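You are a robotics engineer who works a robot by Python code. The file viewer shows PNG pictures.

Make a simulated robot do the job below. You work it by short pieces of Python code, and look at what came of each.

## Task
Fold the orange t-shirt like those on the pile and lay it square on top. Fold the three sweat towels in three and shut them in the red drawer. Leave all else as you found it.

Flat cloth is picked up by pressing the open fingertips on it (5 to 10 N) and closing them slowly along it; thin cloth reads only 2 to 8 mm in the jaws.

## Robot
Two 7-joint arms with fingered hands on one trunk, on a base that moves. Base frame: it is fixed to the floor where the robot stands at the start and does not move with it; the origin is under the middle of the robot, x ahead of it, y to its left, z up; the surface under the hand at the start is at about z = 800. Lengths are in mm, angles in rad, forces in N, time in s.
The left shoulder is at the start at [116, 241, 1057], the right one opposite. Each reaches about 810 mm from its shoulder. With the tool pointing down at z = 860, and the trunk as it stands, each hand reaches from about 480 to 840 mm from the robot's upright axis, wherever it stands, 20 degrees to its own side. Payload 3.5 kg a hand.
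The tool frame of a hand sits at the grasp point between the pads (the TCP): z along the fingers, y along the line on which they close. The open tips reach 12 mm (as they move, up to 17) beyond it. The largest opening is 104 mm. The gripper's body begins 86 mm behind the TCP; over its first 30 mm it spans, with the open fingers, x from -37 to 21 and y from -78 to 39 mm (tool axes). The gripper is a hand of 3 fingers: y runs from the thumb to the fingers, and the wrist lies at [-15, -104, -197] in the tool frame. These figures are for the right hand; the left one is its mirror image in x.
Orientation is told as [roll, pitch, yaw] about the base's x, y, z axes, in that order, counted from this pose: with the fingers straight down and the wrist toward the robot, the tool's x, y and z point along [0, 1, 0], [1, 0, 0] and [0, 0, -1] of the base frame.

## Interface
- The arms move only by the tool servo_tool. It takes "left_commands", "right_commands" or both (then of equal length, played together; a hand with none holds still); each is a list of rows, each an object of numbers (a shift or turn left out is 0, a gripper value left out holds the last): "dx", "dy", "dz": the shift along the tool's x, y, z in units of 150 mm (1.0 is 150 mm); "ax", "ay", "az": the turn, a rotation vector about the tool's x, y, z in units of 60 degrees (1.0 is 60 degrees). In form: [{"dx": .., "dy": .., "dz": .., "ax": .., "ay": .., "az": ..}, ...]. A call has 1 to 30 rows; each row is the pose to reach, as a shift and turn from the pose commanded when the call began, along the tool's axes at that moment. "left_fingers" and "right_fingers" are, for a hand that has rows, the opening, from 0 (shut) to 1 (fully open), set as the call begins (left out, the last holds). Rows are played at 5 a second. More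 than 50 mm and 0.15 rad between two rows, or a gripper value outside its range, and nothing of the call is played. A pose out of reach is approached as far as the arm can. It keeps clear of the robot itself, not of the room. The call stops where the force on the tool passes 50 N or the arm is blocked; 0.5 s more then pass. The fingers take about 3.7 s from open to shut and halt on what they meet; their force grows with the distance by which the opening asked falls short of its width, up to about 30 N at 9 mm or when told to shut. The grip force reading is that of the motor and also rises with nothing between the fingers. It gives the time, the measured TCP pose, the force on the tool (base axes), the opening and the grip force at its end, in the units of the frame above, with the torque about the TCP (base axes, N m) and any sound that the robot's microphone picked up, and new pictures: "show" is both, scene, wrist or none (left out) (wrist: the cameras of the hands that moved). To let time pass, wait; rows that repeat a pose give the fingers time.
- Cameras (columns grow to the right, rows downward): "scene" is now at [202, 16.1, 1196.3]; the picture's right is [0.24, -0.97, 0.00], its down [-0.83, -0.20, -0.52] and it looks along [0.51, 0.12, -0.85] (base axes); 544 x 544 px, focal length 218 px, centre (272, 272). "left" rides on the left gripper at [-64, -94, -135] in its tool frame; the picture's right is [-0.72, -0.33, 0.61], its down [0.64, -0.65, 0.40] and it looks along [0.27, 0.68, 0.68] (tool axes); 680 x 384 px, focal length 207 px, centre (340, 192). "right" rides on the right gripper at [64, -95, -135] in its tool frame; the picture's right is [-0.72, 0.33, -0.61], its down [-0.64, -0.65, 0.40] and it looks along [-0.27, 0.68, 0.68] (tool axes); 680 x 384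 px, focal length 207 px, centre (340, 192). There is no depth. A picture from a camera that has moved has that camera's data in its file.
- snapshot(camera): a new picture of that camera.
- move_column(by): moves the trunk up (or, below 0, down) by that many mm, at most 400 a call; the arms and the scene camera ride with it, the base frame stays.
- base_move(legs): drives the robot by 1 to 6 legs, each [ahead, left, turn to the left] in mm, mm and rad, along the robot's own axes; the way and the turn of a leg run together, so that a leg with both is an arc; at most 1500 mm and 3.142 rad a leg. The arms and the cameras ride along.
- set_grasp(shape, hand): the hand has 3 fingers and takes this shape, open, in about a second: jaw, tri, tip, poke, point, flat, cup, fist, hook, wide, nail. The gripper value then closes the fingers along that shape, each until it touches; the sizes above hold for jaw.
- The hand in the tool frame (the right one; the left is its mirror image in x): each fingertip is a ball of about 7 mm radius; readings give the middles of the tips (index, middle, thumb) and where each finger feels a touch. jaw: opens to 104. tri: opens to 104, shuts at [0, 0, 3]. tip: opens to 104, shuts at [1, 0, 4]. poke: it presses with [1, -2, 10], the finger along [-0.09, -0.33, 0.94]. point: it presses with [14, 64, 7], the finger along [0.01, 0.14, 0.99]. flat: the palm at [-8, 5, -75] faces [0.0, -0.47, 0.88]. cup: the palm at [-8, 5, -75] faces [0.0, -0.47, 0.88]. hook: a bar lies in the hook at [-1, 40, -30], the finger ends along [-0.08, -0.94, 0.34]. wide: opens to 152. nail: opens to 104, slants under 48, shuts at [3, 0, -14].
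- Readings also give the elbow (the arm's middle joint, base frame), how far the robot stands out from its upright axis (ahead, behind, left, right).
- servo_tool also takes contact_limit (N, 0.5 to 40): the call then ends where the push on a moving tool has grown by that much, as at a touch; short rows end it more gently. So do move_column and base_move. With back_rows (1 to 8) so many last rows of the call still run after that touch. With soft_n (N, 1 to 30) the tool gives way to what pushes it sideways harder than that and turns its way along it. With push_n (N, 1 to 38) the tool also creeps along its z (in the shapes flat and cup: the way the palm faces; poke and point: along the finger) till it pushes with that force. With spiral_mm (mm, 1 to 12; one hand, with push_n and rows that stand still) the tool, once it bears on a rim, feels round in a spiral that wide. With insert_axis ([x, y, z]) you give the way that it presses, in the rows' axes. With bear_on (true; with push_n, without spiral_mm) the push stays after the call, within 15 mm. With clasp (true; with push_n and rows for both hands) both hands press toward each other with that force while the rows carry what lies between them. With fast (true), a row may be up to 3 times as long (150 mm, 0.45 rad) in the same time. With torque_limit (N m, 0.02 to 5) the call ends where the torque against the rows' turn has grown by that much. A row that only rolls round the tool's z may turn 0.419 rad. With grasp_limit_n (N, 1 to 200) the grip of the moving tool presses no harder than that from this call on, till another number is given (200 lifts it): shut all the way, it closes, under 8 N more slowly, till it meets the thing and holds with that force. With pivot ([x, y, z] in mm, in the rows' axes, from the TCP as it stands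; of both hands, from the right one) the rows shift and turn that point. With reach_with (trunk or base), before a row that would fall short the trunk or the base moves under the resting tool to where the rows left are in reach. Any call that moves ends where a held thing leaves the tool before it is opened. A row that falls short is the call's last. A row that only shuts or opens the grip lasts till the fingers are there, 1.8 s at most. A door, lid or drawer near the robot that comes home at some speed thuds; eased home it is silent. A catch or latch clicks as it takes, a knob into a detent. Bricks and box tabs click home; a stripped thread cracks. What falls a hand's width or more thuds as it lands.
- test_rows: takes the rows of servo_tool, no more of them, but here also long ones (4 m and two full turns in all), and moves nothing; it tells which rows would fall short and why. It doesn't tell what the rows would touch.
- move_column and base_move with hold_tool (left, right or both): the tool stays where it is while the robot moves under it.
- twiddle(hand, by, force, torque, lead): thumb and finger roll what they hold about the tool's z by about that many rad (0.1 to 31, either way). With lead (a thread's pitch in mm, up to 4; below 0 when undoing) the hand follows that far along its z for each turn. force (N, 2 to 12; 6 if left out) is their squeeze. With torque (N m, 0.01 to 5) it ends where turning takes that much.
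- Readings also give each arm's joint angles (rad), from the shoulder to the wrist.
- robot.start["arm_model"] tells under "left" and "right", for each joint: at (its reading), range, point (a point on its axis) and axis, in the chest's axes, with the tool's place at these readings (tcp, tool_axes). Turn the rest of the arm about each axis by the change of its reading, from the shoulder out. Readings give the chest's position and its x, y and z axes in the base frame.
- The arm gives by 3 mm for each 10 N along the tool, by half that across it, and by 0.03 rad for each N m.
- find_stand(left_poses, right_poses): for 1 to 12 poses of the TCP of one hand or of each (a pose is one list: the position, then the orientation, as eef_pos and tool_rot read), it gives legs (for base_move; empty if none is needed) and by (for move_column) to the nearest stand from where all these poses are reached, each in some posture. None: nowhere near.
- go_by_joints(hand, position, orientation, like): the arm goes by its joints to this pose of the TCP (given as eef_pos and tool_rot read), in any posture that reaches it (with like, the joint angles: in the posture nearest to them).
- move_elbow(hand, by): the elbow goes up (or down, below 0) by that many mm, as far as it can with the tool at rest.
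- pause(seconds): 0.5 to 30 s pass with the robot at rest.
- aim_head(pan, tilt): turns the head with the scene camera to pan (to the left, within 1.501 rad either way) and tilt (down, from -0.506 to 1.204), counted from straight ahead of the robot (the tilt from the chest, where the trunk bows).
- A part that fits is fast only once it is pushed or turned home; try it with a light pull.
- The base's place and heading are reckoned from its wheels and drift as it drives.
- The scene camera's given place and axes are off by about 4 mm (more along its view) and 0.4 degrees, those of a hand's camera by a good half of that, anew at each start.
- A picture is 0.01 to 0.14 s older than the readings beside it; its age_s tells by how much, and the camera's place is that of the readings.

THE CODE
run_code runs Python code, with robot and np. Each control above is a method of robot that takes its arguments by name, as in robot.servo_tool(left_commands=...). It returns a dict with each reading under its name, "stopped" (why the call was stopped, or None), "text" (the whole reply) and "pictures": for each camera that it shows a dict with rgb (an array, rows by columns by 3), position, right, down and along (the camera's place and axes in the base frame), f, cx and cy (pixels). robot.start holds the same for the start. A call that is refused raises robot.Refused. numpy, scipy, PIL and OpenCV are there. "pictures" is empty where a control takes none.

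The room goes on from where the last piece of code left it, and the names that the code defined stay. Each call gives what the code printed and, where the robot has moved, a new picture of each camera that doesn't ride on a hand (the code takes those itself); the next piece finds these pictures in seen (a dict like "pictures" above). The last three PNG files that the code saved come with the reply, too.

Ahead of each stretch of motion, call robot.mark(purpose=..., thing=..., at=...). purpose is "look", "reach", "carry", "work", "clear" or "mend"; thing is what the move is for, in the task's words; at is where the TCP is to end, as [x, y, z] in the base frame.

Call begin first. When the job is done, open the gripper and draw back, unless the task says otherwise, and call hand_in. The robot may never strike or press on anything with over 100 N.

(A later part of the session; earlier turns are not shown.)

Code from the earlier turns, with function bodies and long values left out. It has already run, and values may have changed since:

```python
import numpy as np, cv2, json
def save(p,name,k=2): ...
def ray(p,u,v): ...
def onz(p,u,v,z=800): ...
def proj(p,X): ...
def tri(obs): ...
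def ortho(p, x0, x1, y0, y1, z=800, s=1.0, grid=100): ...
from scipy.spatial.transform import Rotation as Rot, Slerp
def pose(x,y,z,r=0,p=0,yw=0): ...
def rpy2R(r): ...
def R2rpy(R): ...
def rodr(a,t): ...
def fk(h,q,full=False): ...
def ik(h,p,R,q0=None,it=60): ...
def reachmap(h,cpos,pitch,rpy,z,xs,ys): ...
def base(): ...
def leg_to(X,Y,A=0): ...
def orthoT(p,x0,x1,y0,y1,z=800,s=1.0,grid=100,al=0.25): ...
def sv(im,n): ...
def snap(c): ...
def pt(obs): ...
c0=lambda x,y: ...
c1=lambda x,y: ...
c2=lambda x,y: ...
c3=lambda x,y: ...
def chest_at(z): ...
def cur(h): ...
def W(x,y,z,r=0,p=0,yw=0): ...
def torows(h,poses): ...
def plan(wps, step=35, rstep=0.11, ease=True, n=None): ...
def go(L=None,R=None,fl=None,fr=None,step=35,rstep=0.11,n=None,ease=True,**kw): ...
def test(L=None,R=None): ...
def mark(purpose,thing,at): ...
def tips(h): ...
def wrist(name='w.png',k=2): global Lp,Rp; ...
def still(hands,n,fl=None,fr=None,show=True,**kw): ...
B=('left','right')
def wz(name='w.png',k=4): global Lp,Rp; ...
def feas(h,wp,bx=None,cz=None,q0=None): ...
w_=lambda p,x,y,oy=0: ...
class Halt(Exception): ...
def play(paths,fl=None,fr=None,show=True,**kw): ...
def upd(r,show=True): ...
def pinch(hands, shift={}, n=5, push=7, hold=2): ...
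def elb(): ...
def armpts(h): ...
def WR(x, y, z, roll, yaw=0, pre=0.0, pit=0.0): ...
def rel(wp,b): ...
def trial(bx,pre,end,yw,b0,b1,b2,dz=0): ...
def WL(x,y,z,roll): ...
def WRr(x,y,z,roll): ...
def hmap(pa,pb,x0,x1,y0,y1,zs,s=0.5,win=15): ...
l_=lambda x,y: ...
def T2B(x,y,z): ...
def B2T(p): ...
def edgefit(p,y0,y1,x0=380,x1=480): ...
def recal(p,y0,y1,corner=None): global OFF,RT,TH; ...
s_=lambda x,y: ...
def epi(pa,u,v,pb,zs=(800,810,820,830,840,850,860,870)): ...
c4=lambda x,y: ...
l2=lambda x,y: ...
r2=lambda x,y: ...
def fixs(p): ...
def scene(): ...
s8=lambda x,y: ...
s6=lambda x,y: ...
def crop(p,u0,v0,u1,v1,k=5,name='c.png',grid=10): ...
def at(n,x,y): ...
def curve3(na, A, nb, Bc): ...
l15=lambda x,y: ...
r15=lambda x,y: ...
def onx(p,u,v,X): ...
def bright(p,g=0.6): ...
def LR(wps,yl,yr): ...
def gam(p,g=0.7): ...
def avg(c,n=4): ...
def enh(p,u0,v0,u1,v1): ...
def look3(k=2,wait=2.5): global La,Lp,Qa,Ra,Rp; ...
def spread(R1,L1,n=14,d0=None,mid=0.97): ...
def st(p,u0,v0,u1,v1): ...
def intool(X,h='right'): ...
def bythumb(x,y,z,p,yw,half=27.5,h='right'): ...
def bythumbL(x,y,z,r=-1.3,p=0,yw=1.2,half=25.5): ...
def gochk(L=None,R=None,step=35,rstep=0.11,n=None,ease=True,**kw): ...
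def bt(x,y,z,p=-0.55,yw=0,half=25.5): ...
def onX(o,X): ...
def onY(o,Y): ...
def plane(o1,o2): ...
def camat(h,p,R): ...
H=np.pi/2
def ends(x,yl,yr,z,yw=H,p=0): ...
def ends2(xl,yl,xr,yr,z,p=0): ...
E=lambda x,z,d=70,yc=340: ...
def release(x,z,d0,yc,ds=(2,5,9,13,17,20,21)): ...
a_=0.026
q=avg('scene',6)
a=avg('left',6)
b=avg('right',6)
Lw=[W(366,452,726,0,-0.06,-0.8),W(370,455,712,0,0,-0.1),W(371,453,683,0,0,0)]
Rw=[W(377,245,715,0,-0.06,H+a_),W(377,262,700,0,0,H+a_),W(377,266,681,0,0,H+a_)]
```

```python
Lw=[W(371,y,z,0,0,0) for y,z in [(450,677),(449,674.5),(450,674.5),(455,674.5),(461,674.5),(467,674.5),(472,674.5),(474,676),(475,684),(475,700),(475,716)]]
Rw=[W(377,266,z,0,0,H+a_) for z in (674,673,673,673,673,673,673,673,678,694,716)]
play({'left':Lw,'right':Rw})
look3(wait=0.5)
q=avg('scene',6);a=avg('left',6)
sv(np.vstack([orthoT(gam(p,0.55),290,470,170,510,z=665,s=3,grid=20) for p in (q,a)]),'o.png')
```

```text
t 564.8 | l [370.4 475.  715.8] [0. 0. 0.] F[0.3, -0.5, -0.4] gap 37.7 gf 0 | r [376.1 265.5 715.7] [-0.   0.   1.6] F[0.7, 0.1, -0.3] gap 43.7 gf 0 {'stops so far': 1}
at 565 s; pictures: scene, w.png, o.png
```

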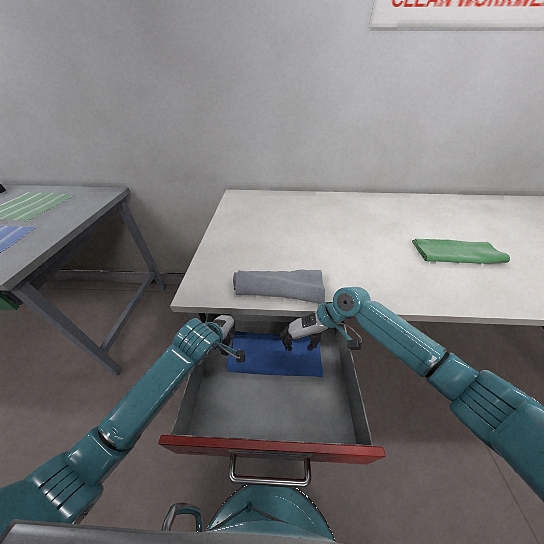

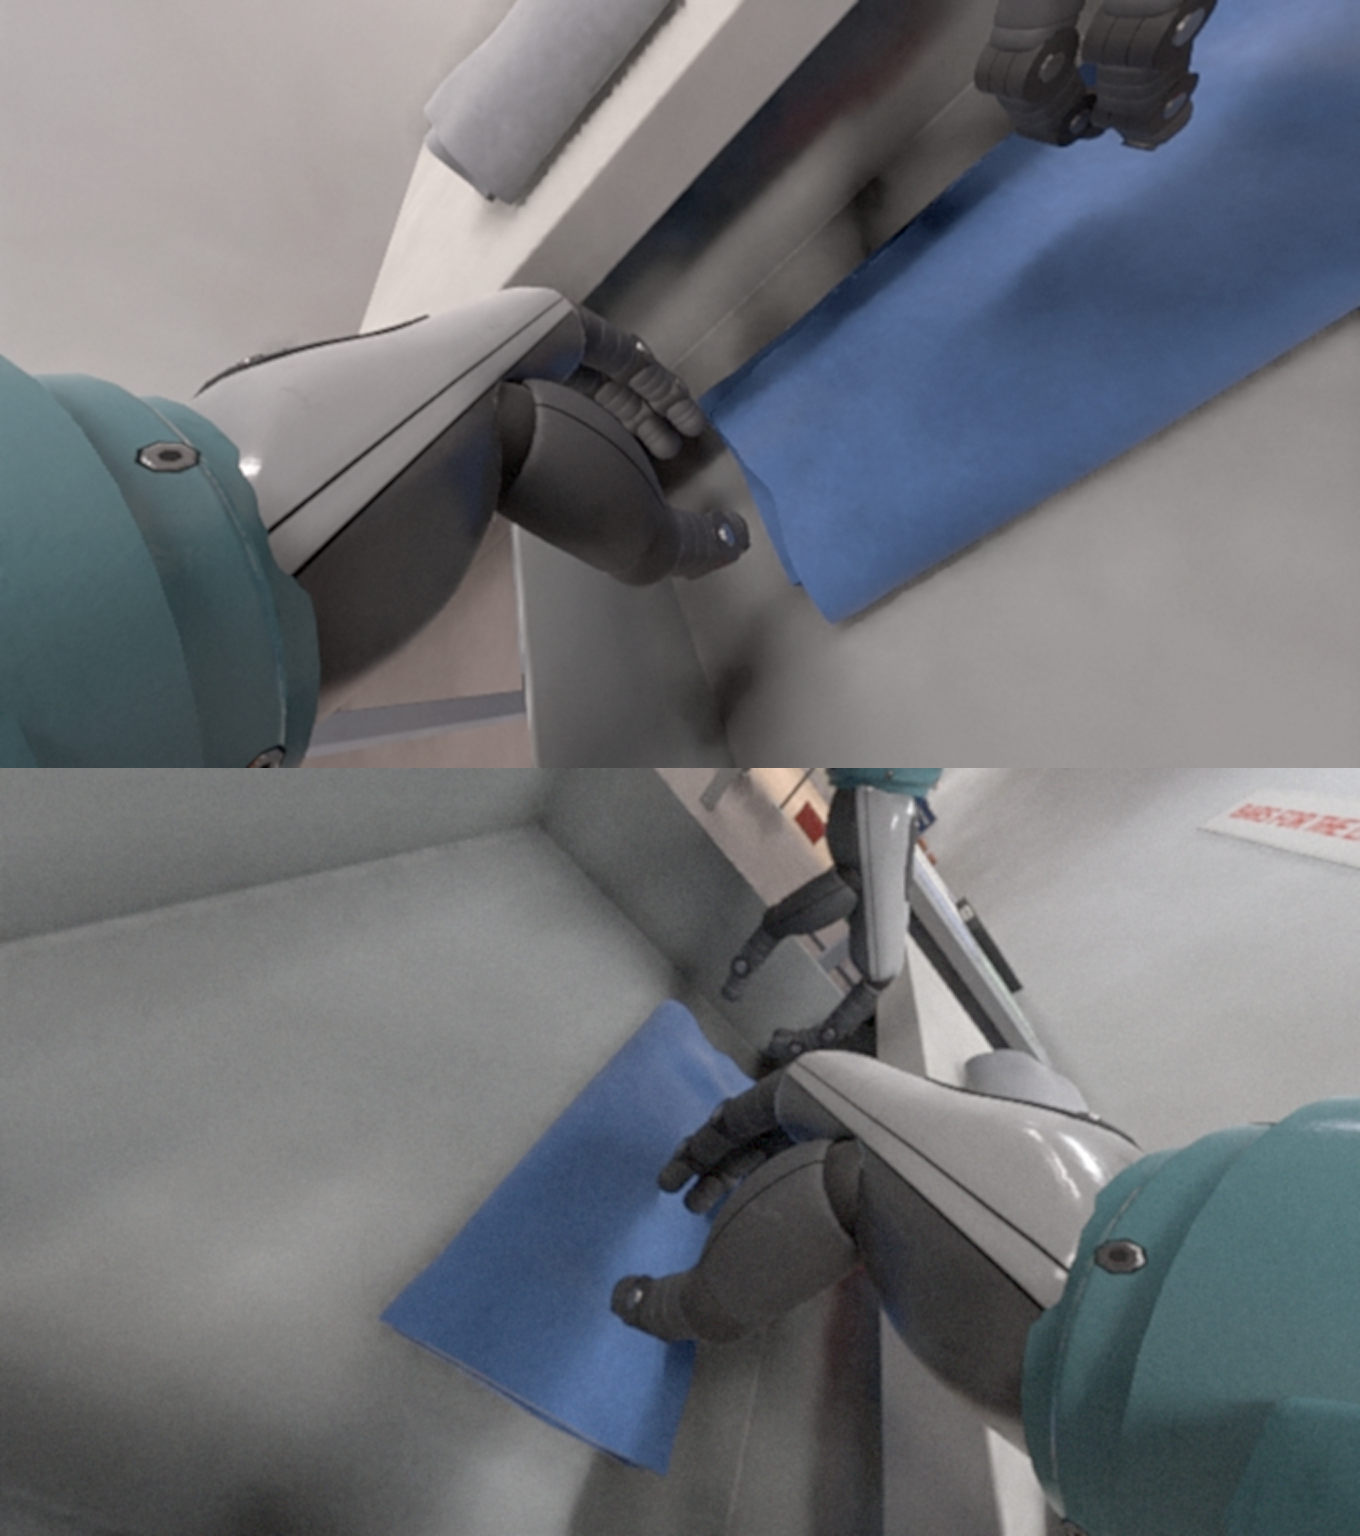

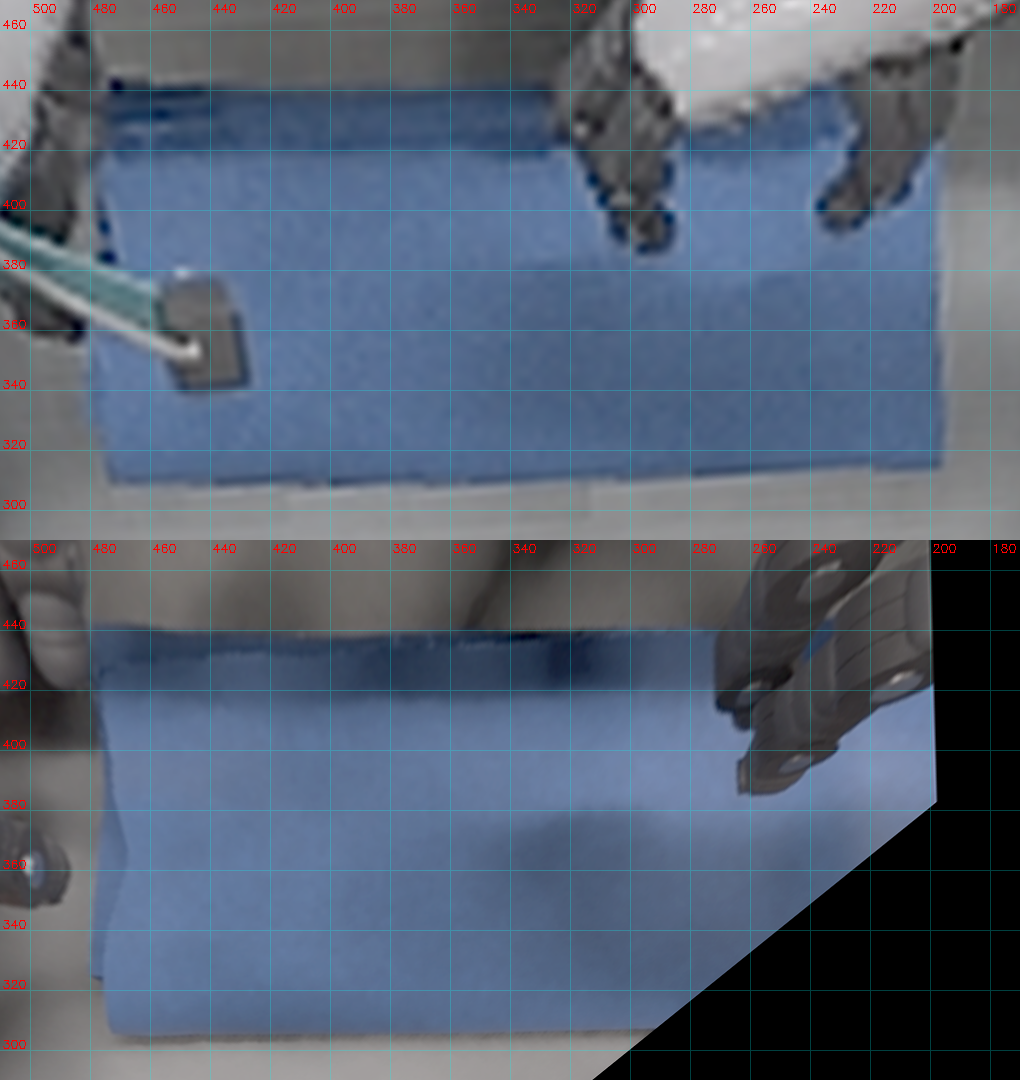

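```python
def WL(x,y,z,yw,lean=0,p=0):
    R=Rot.from_euler('y',-lean).as_matrix()@rpy2R([0,p,yw]);return (np.array([x,y,z],float),R)
print(WL(0,0,0,-H,0.15)[1][:,2])
for lean in (0,0.1,0.15,0.2):
    for yw in (H,1.4):
        print(lean,round(yw,2),feas('left',[WL(540,420,820,-yw,lean)]),feas('right',[WL(537,240,820,yw,lean),WL(537,260,820,yw,lean)]))
print(feas('left',[W(548,425,830),W(548,425,900)]))
mark('mend','grey sweat towel: lift the pleat out of its left end',(548,428,834))
Lw=[W(368,470,790,0,-0.03),W(385,455,865,0,0),W(450,440,895),W(520,430,890)]
Rw=[W(372,262,790,0,0,H),W(385,255,865,0,0,H),WL(440,240,895,H,0.08),WL(490,215,895,H,0.15)]
gochk(Lw,Rw,fl=0.36,fr=0.42,step=42)
look3(wait=0.2)
q=avg('scene',6);a=avg('left',6);b=avg('right',6)
sv(np.vstack([orthoT(gam(p,0.7),440,640,170,510,z=812,s=3,grid=20) for p in (q,a,b)]),'o.png')
```

```text
[ 0.14943813  0.         -0.98877108]
0 1.57 NO(28) NO(17) NO(19)
0 1.4 NO(12) ok(0.36) ok(0.20)
0.1 1.57 NO(9) ok(0.41) ok(0.33)
0.1 1.4 ok(0.54) ok(0.72) ok(0.70)
0.15 1.57 ok(0.32) ok(0.62) ok(0.58)
0.15 1.4 ok(0.68) ok(0.84) ok(0.81)
0.2 1.57 ok(0.57) ok(0.75) ok(0.72)
0.2 1.4 ok(0.80) ok(0.93) ok(0.91)
ok(1.18) ok(1.26)
t 567.5 | l [520.1 429.1 890.6] [-0.    0.   -0.01] F[0.0, -0.1, 0.4] gap 37.7 gf 0 | r [490.3 214.5 894.9] [-0.15 -0.    1.57] F[-0.1, 0.7, 0.4] gap 43.7 gf 0 {'stops so far': 1}
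at 568 s; pictures: scene, w.png, o.png
```

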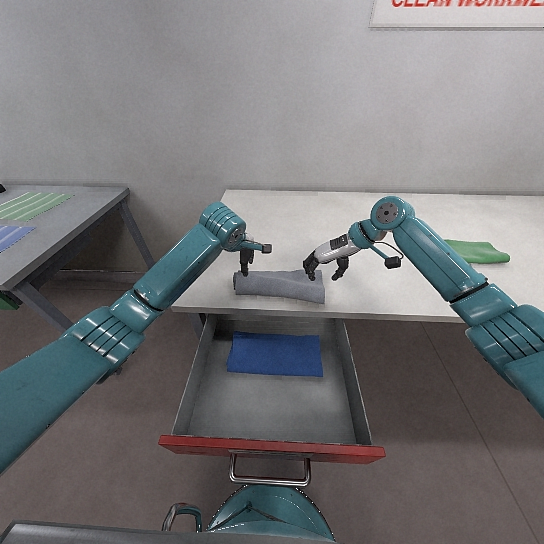

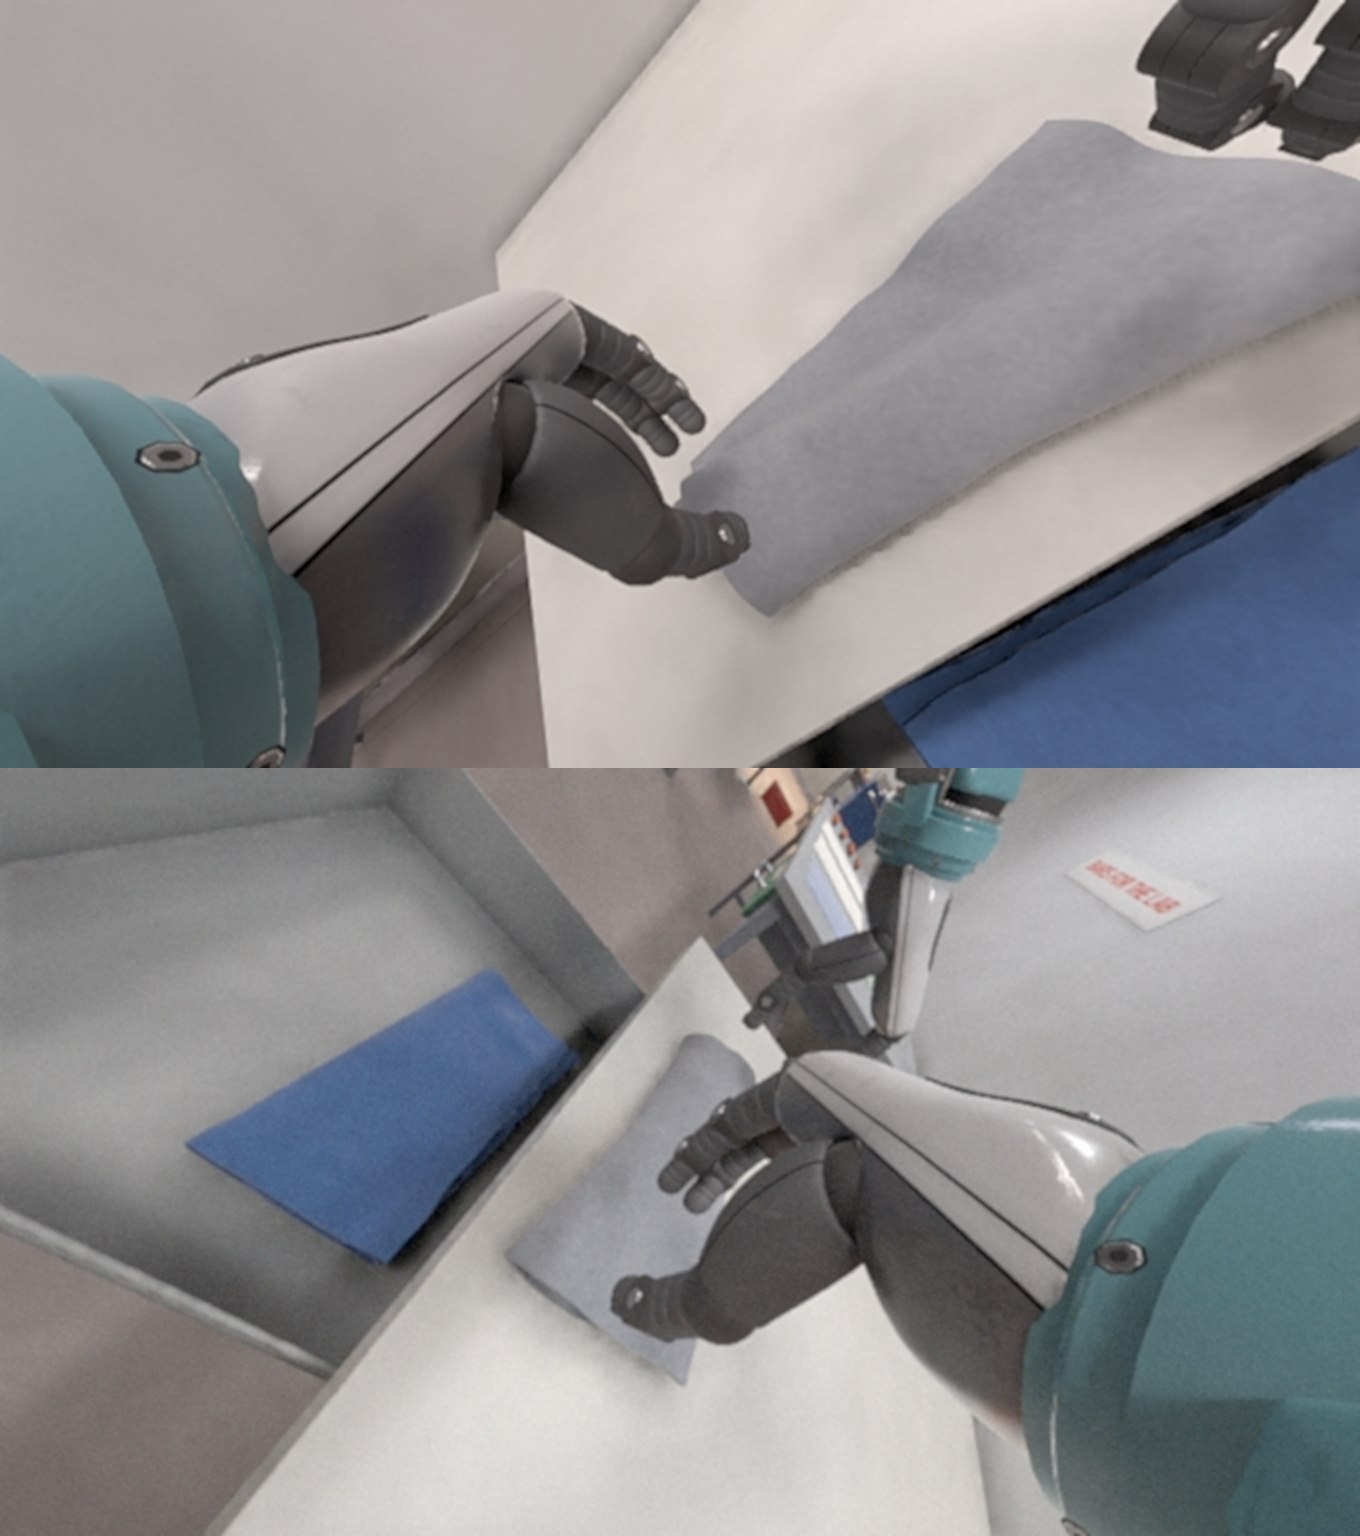

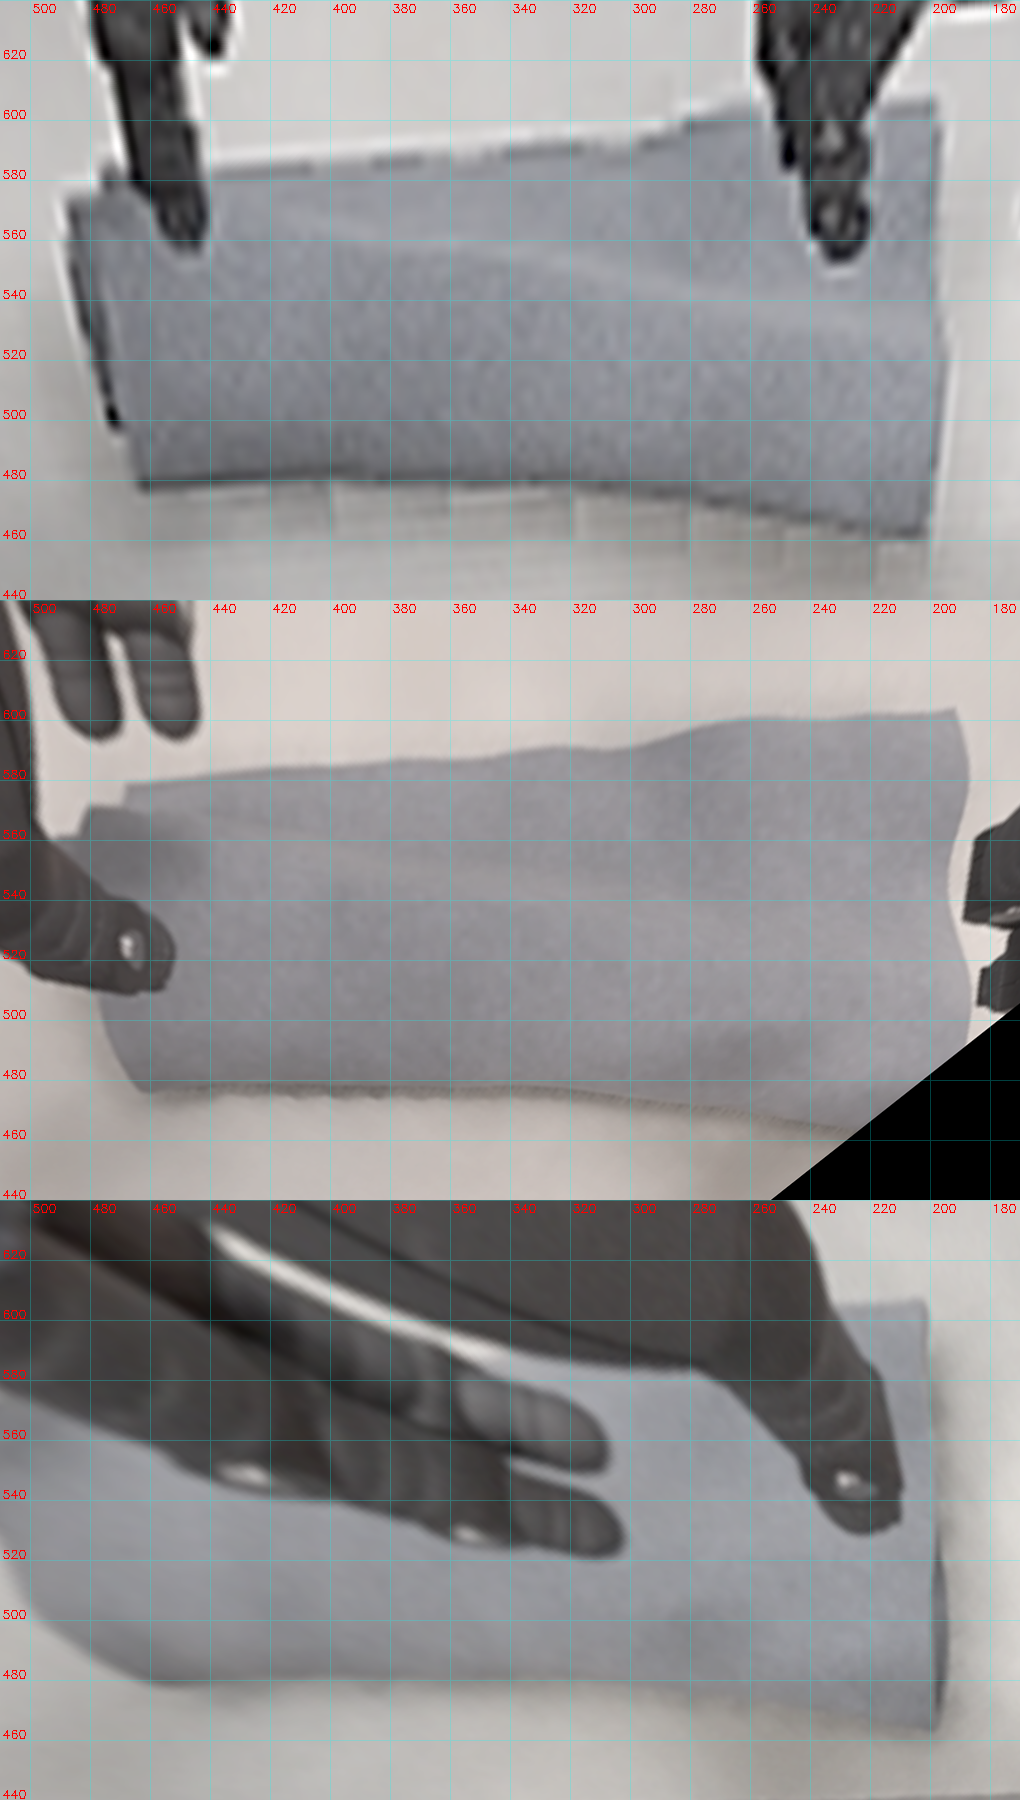

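```python
gochk([W(536,432,860,0,0.08),W(538,432,831,0,0.14)],step=20)
still(['left'],6,fl=0)
print(tips('left').round(1))
look3(wait=0.2)
```

```text
t 569.1 | l [538.  431.8 830.7] [0.01 0.14 0.  ] F[0.4, -0.3, 1.2] gap 37.7 gf 0 | r [490.1 214.6 894.9] [-0.15 -0.    1.57] F[-0.1, 0.6, 0.4] gap 43.7 gf 0 {'stops so far': 1}
t 572.9 | l [538.  431.9 831.1] [0.01 0.14 0.  ] F[0.3, -0.6, 1.6] gap 0.0 gf 30 | r [490.1 214.7 894.9] [-0.15 -0.    1.57] F[-0.1, 0.7, 0.6] gap 43.7 gf 0 {'stops so far': 1}
[[541.4 425.1 826.4]
 [542.  445.  826.3]
 [522.7 431.6 829.5]]
at 573 s; pictures: scene, w.png
```

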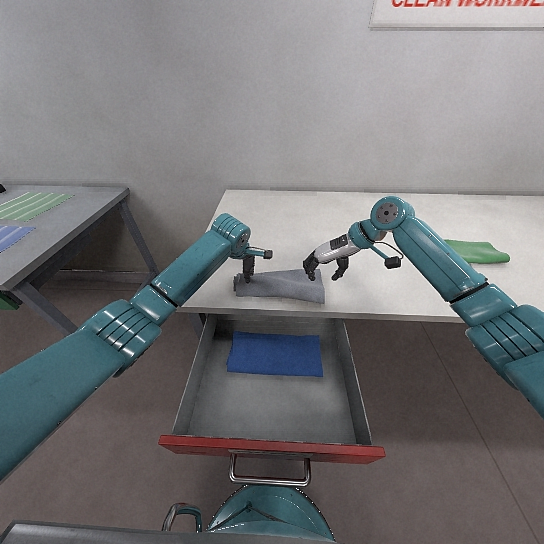

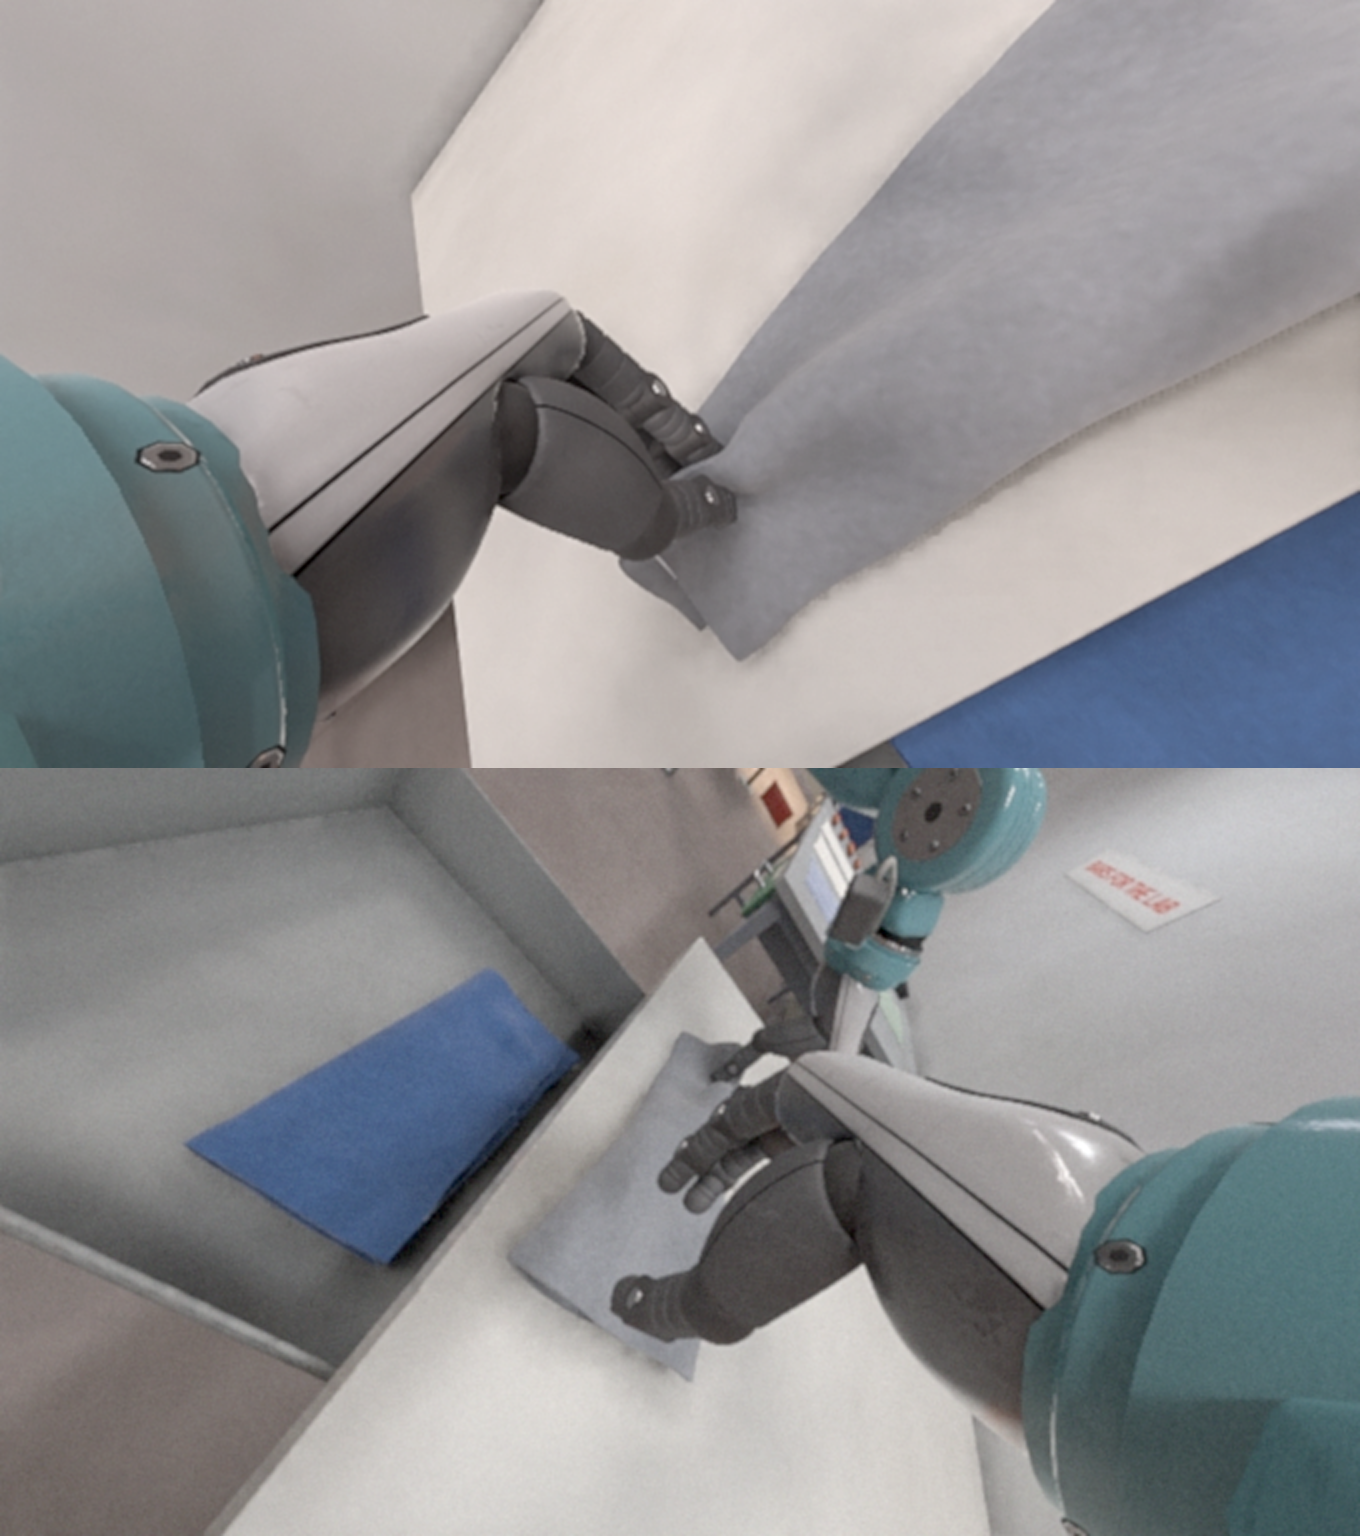

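```python
gochk([W(541,430,860,0,0.05),W(545,426,893,0,-0.1)],step=16)
print(tips('left').round(1))
look3(wait=0.8)
q=avg('scene',6);crop(st(q,220,240,340,315),220,240,340,315,k=10,name='c0.png')
```

```text
t 574.5 | l [545.  426.7 892.7] [-0.  -0.1  0. ] F[0.5, 0.1, -0.6] gap 0.0 gf 30 | r [490.1 214.7 894.8] [-0.15 -0.    1.57] F[-0.1, 0.7, 0.6] gap 43.7 gf 0 {'stops so far': 1}
[[549.7 419.6 888.4]
 [551.3 434.2 888.6]
 [531.3 425.9 886.9]]
at 575 s; pictures: scene, w.png, c0.png
```

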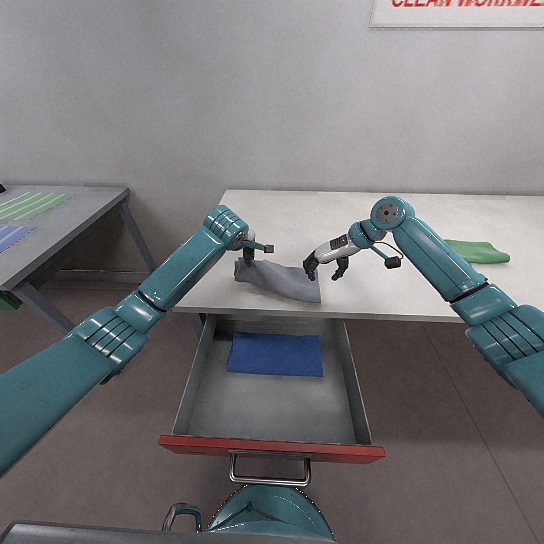

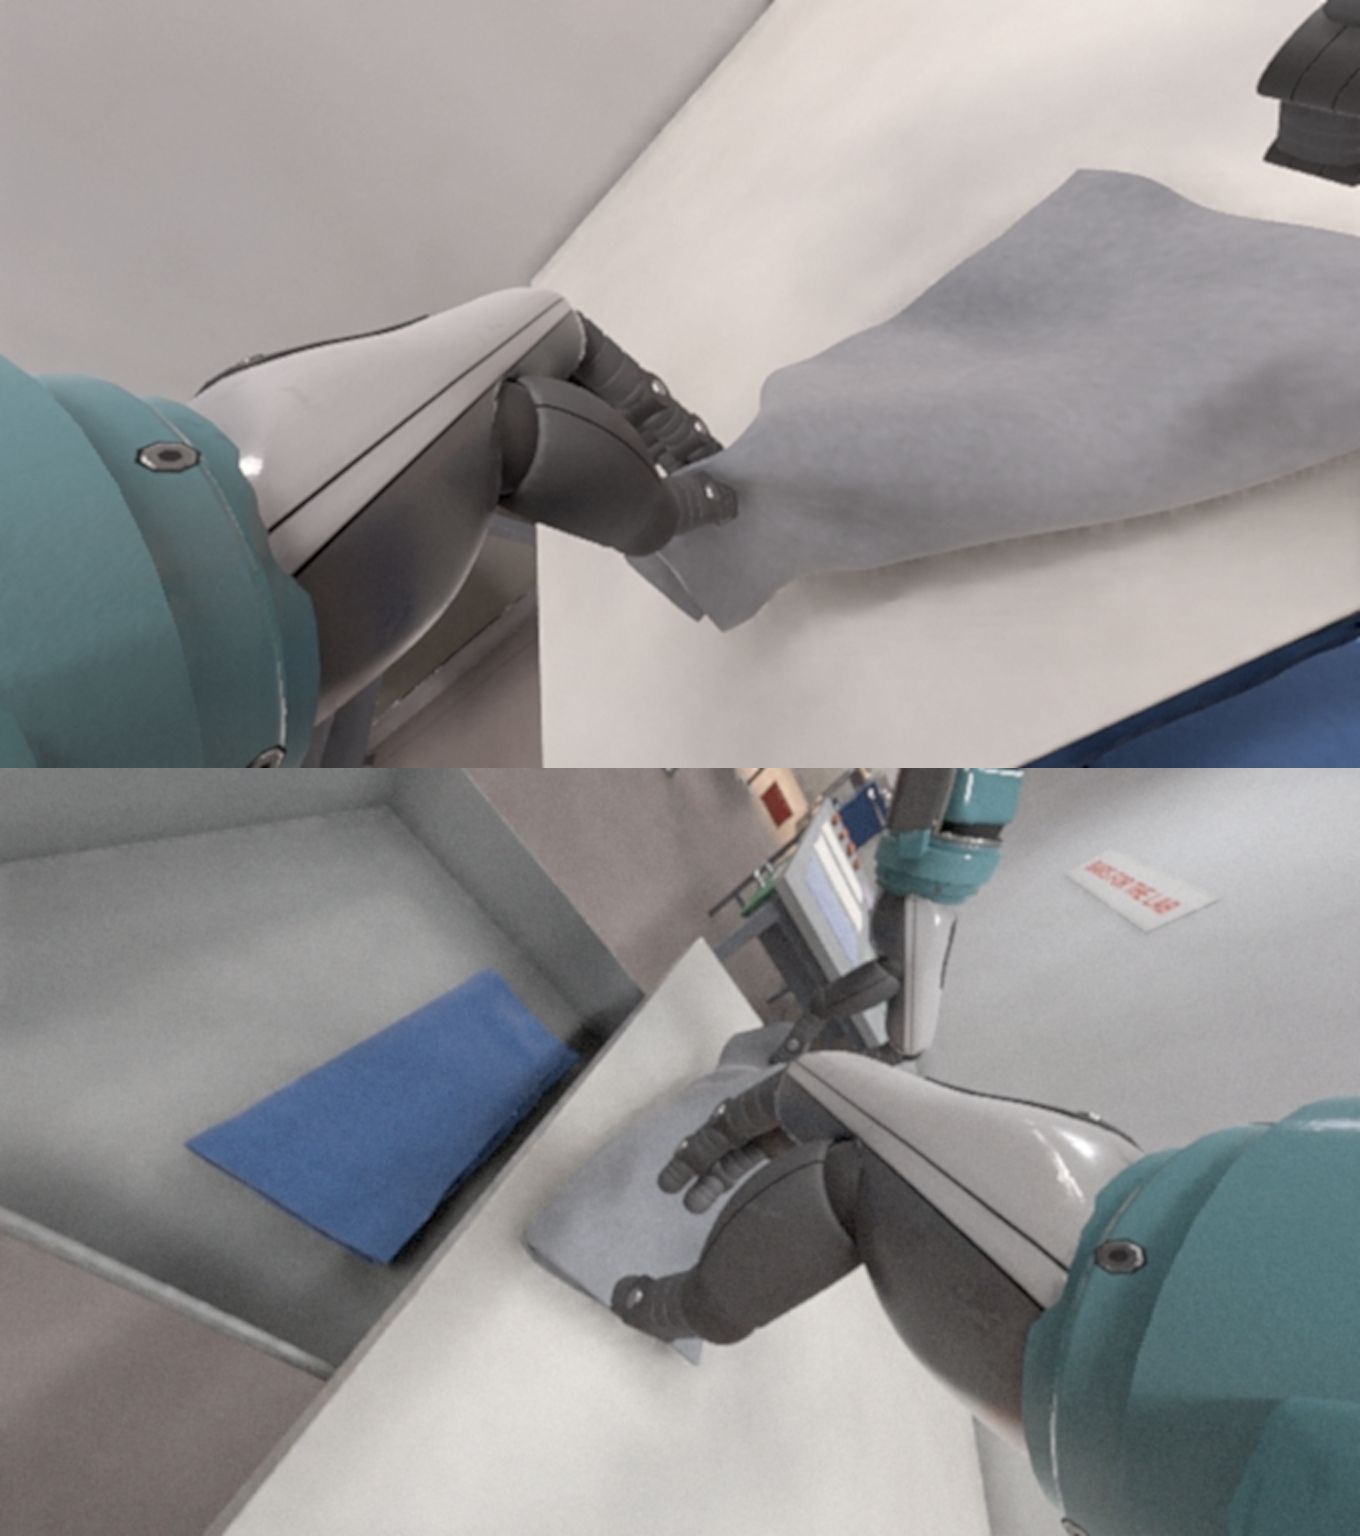

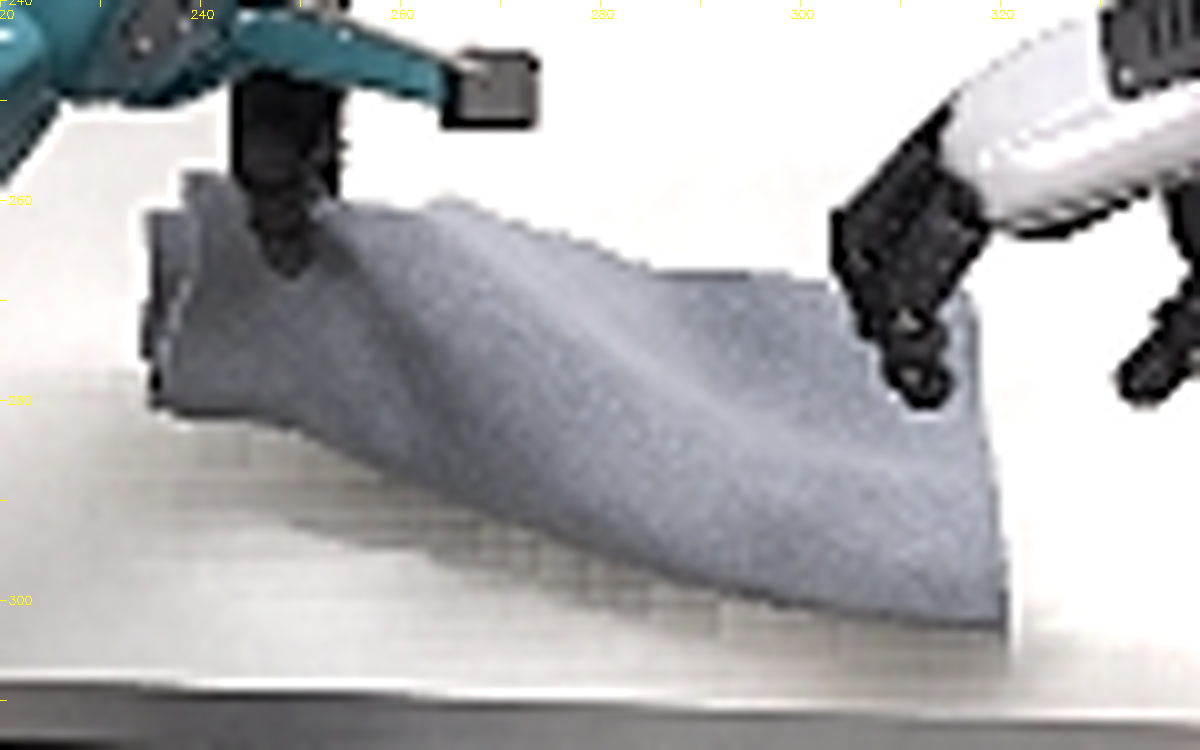

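```python
print('near-left corner',pt([l2(722,630),at('c0',175,412)]))
print('flap corner',pt([l2(699,621),at('c0',152,405)]))
print([B2T(onz(*at('c0',*o),z)).round().tolist() for o in [(300,432),(450,505),(600,565)] for z in (800,820,840)])
a=avg('left',6);b=avg('right',6)
crop(st(a,290,160,470,330),290,160,470,330,k=6,name='c1.png')
crop(st(b,300,100,440,220),300,100,440,220,k=8,name='c2.png')
```

```text
near-left corner (array([497.8, 460.2, 852.2]), [array([3.4, 0.4]), array([-0.7, -0.7])])
flap corner (array([505.8, 470.1, 848.8]), [array([5.4, 1.1]), array([-1. , -1.3])])
[[540.0, 431.0, 800.0], [520.0, 426.0, 820.0], [501.0, 422.0, 840.0], [511.0, 379.0, 800.0], [493.0, 377.0, 820.0], [475.0, 375.0, 840.0], [490.0, 331.0, 800.0], [473.0, 331.0, 820.0], [456.0, 330.0, 840.0]]
at 575 s; pictures: c1.png, c2.png
```

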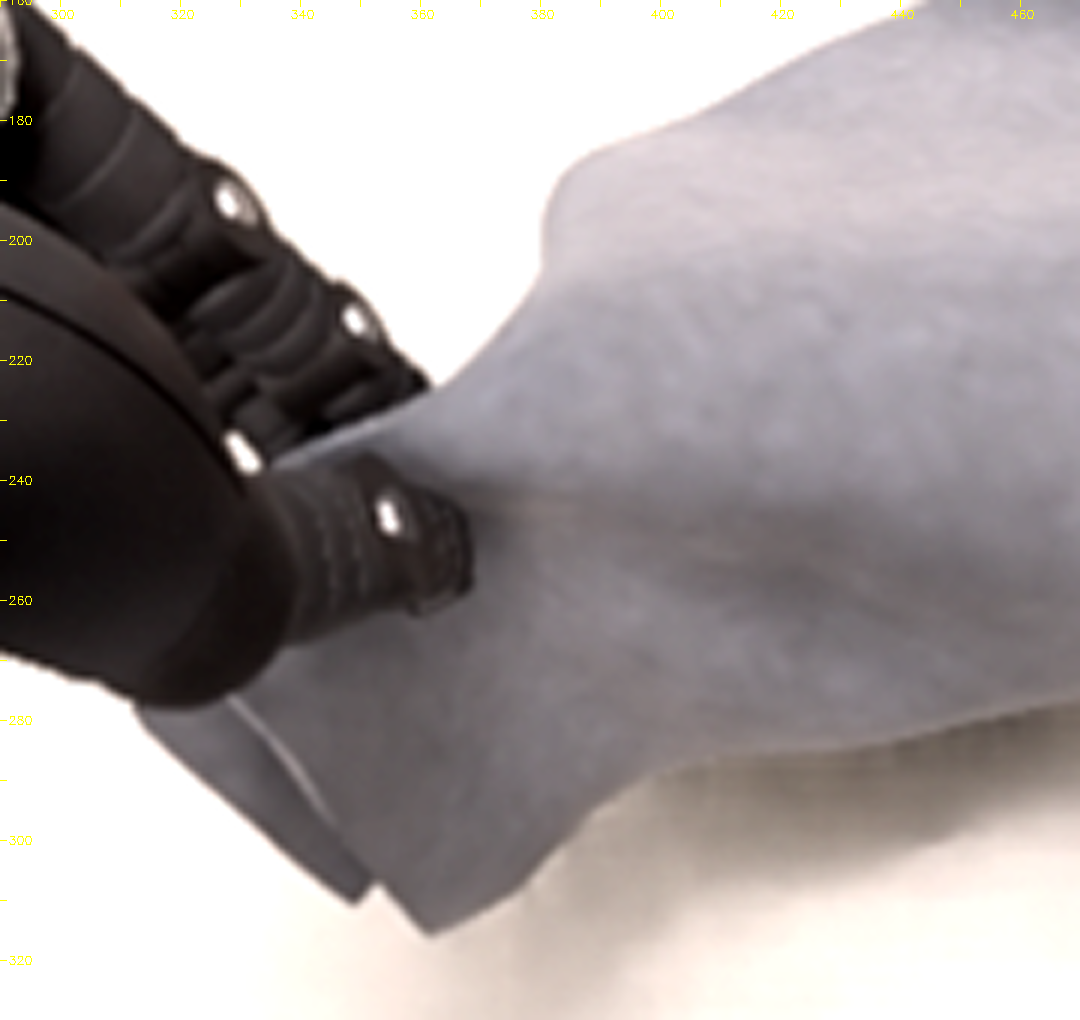

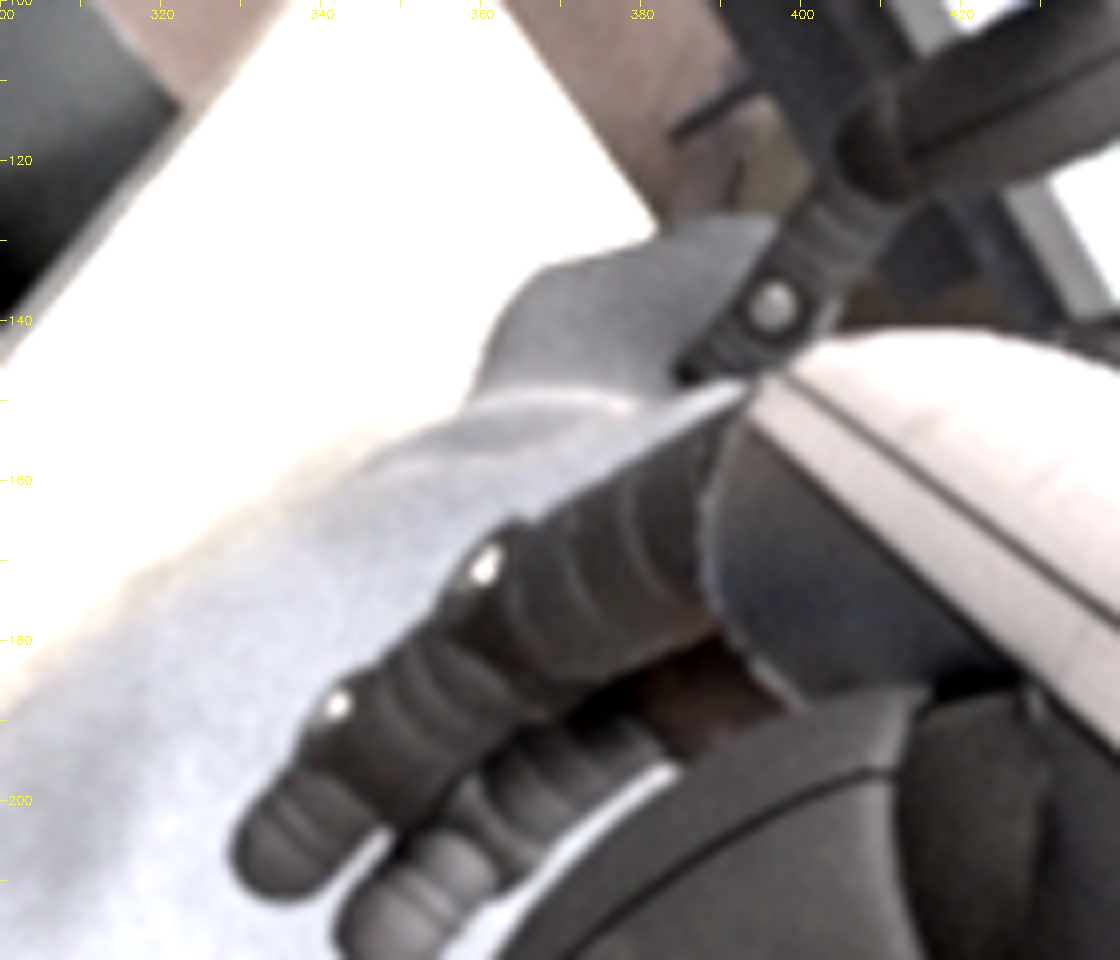

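```python
mark('mend','grey sweat towel: lay its left end out flat',(543,432,828))
gochk([W(572,428,888,0,-0.2),W(586,430,866,0,-0.28),W(574,432,850,0,-0.22),W(556,434,838,0,-0.1),W(543,435,829,0,0)],step=14)
look3(wait=0.5)
q=avg('scene',6);crop(st(q,220,240,340,315),220,240,340,315,k=10,name='c0.png')
```

```text
t 577.1 | l [543.8 434.3 832.3] [-0.01 -0.    0.  ] F[2.1, -1.1, 5.8] gap 0.0 gf 31 | r [490.  214.6 894.3] [-0.15 -0.    1.57] F[-0.1, 0.8, 0.4] gap 43.7 gf 0 {'stops so far': 1}
at 577 s; pictures: scene, w.png, c0.png
```

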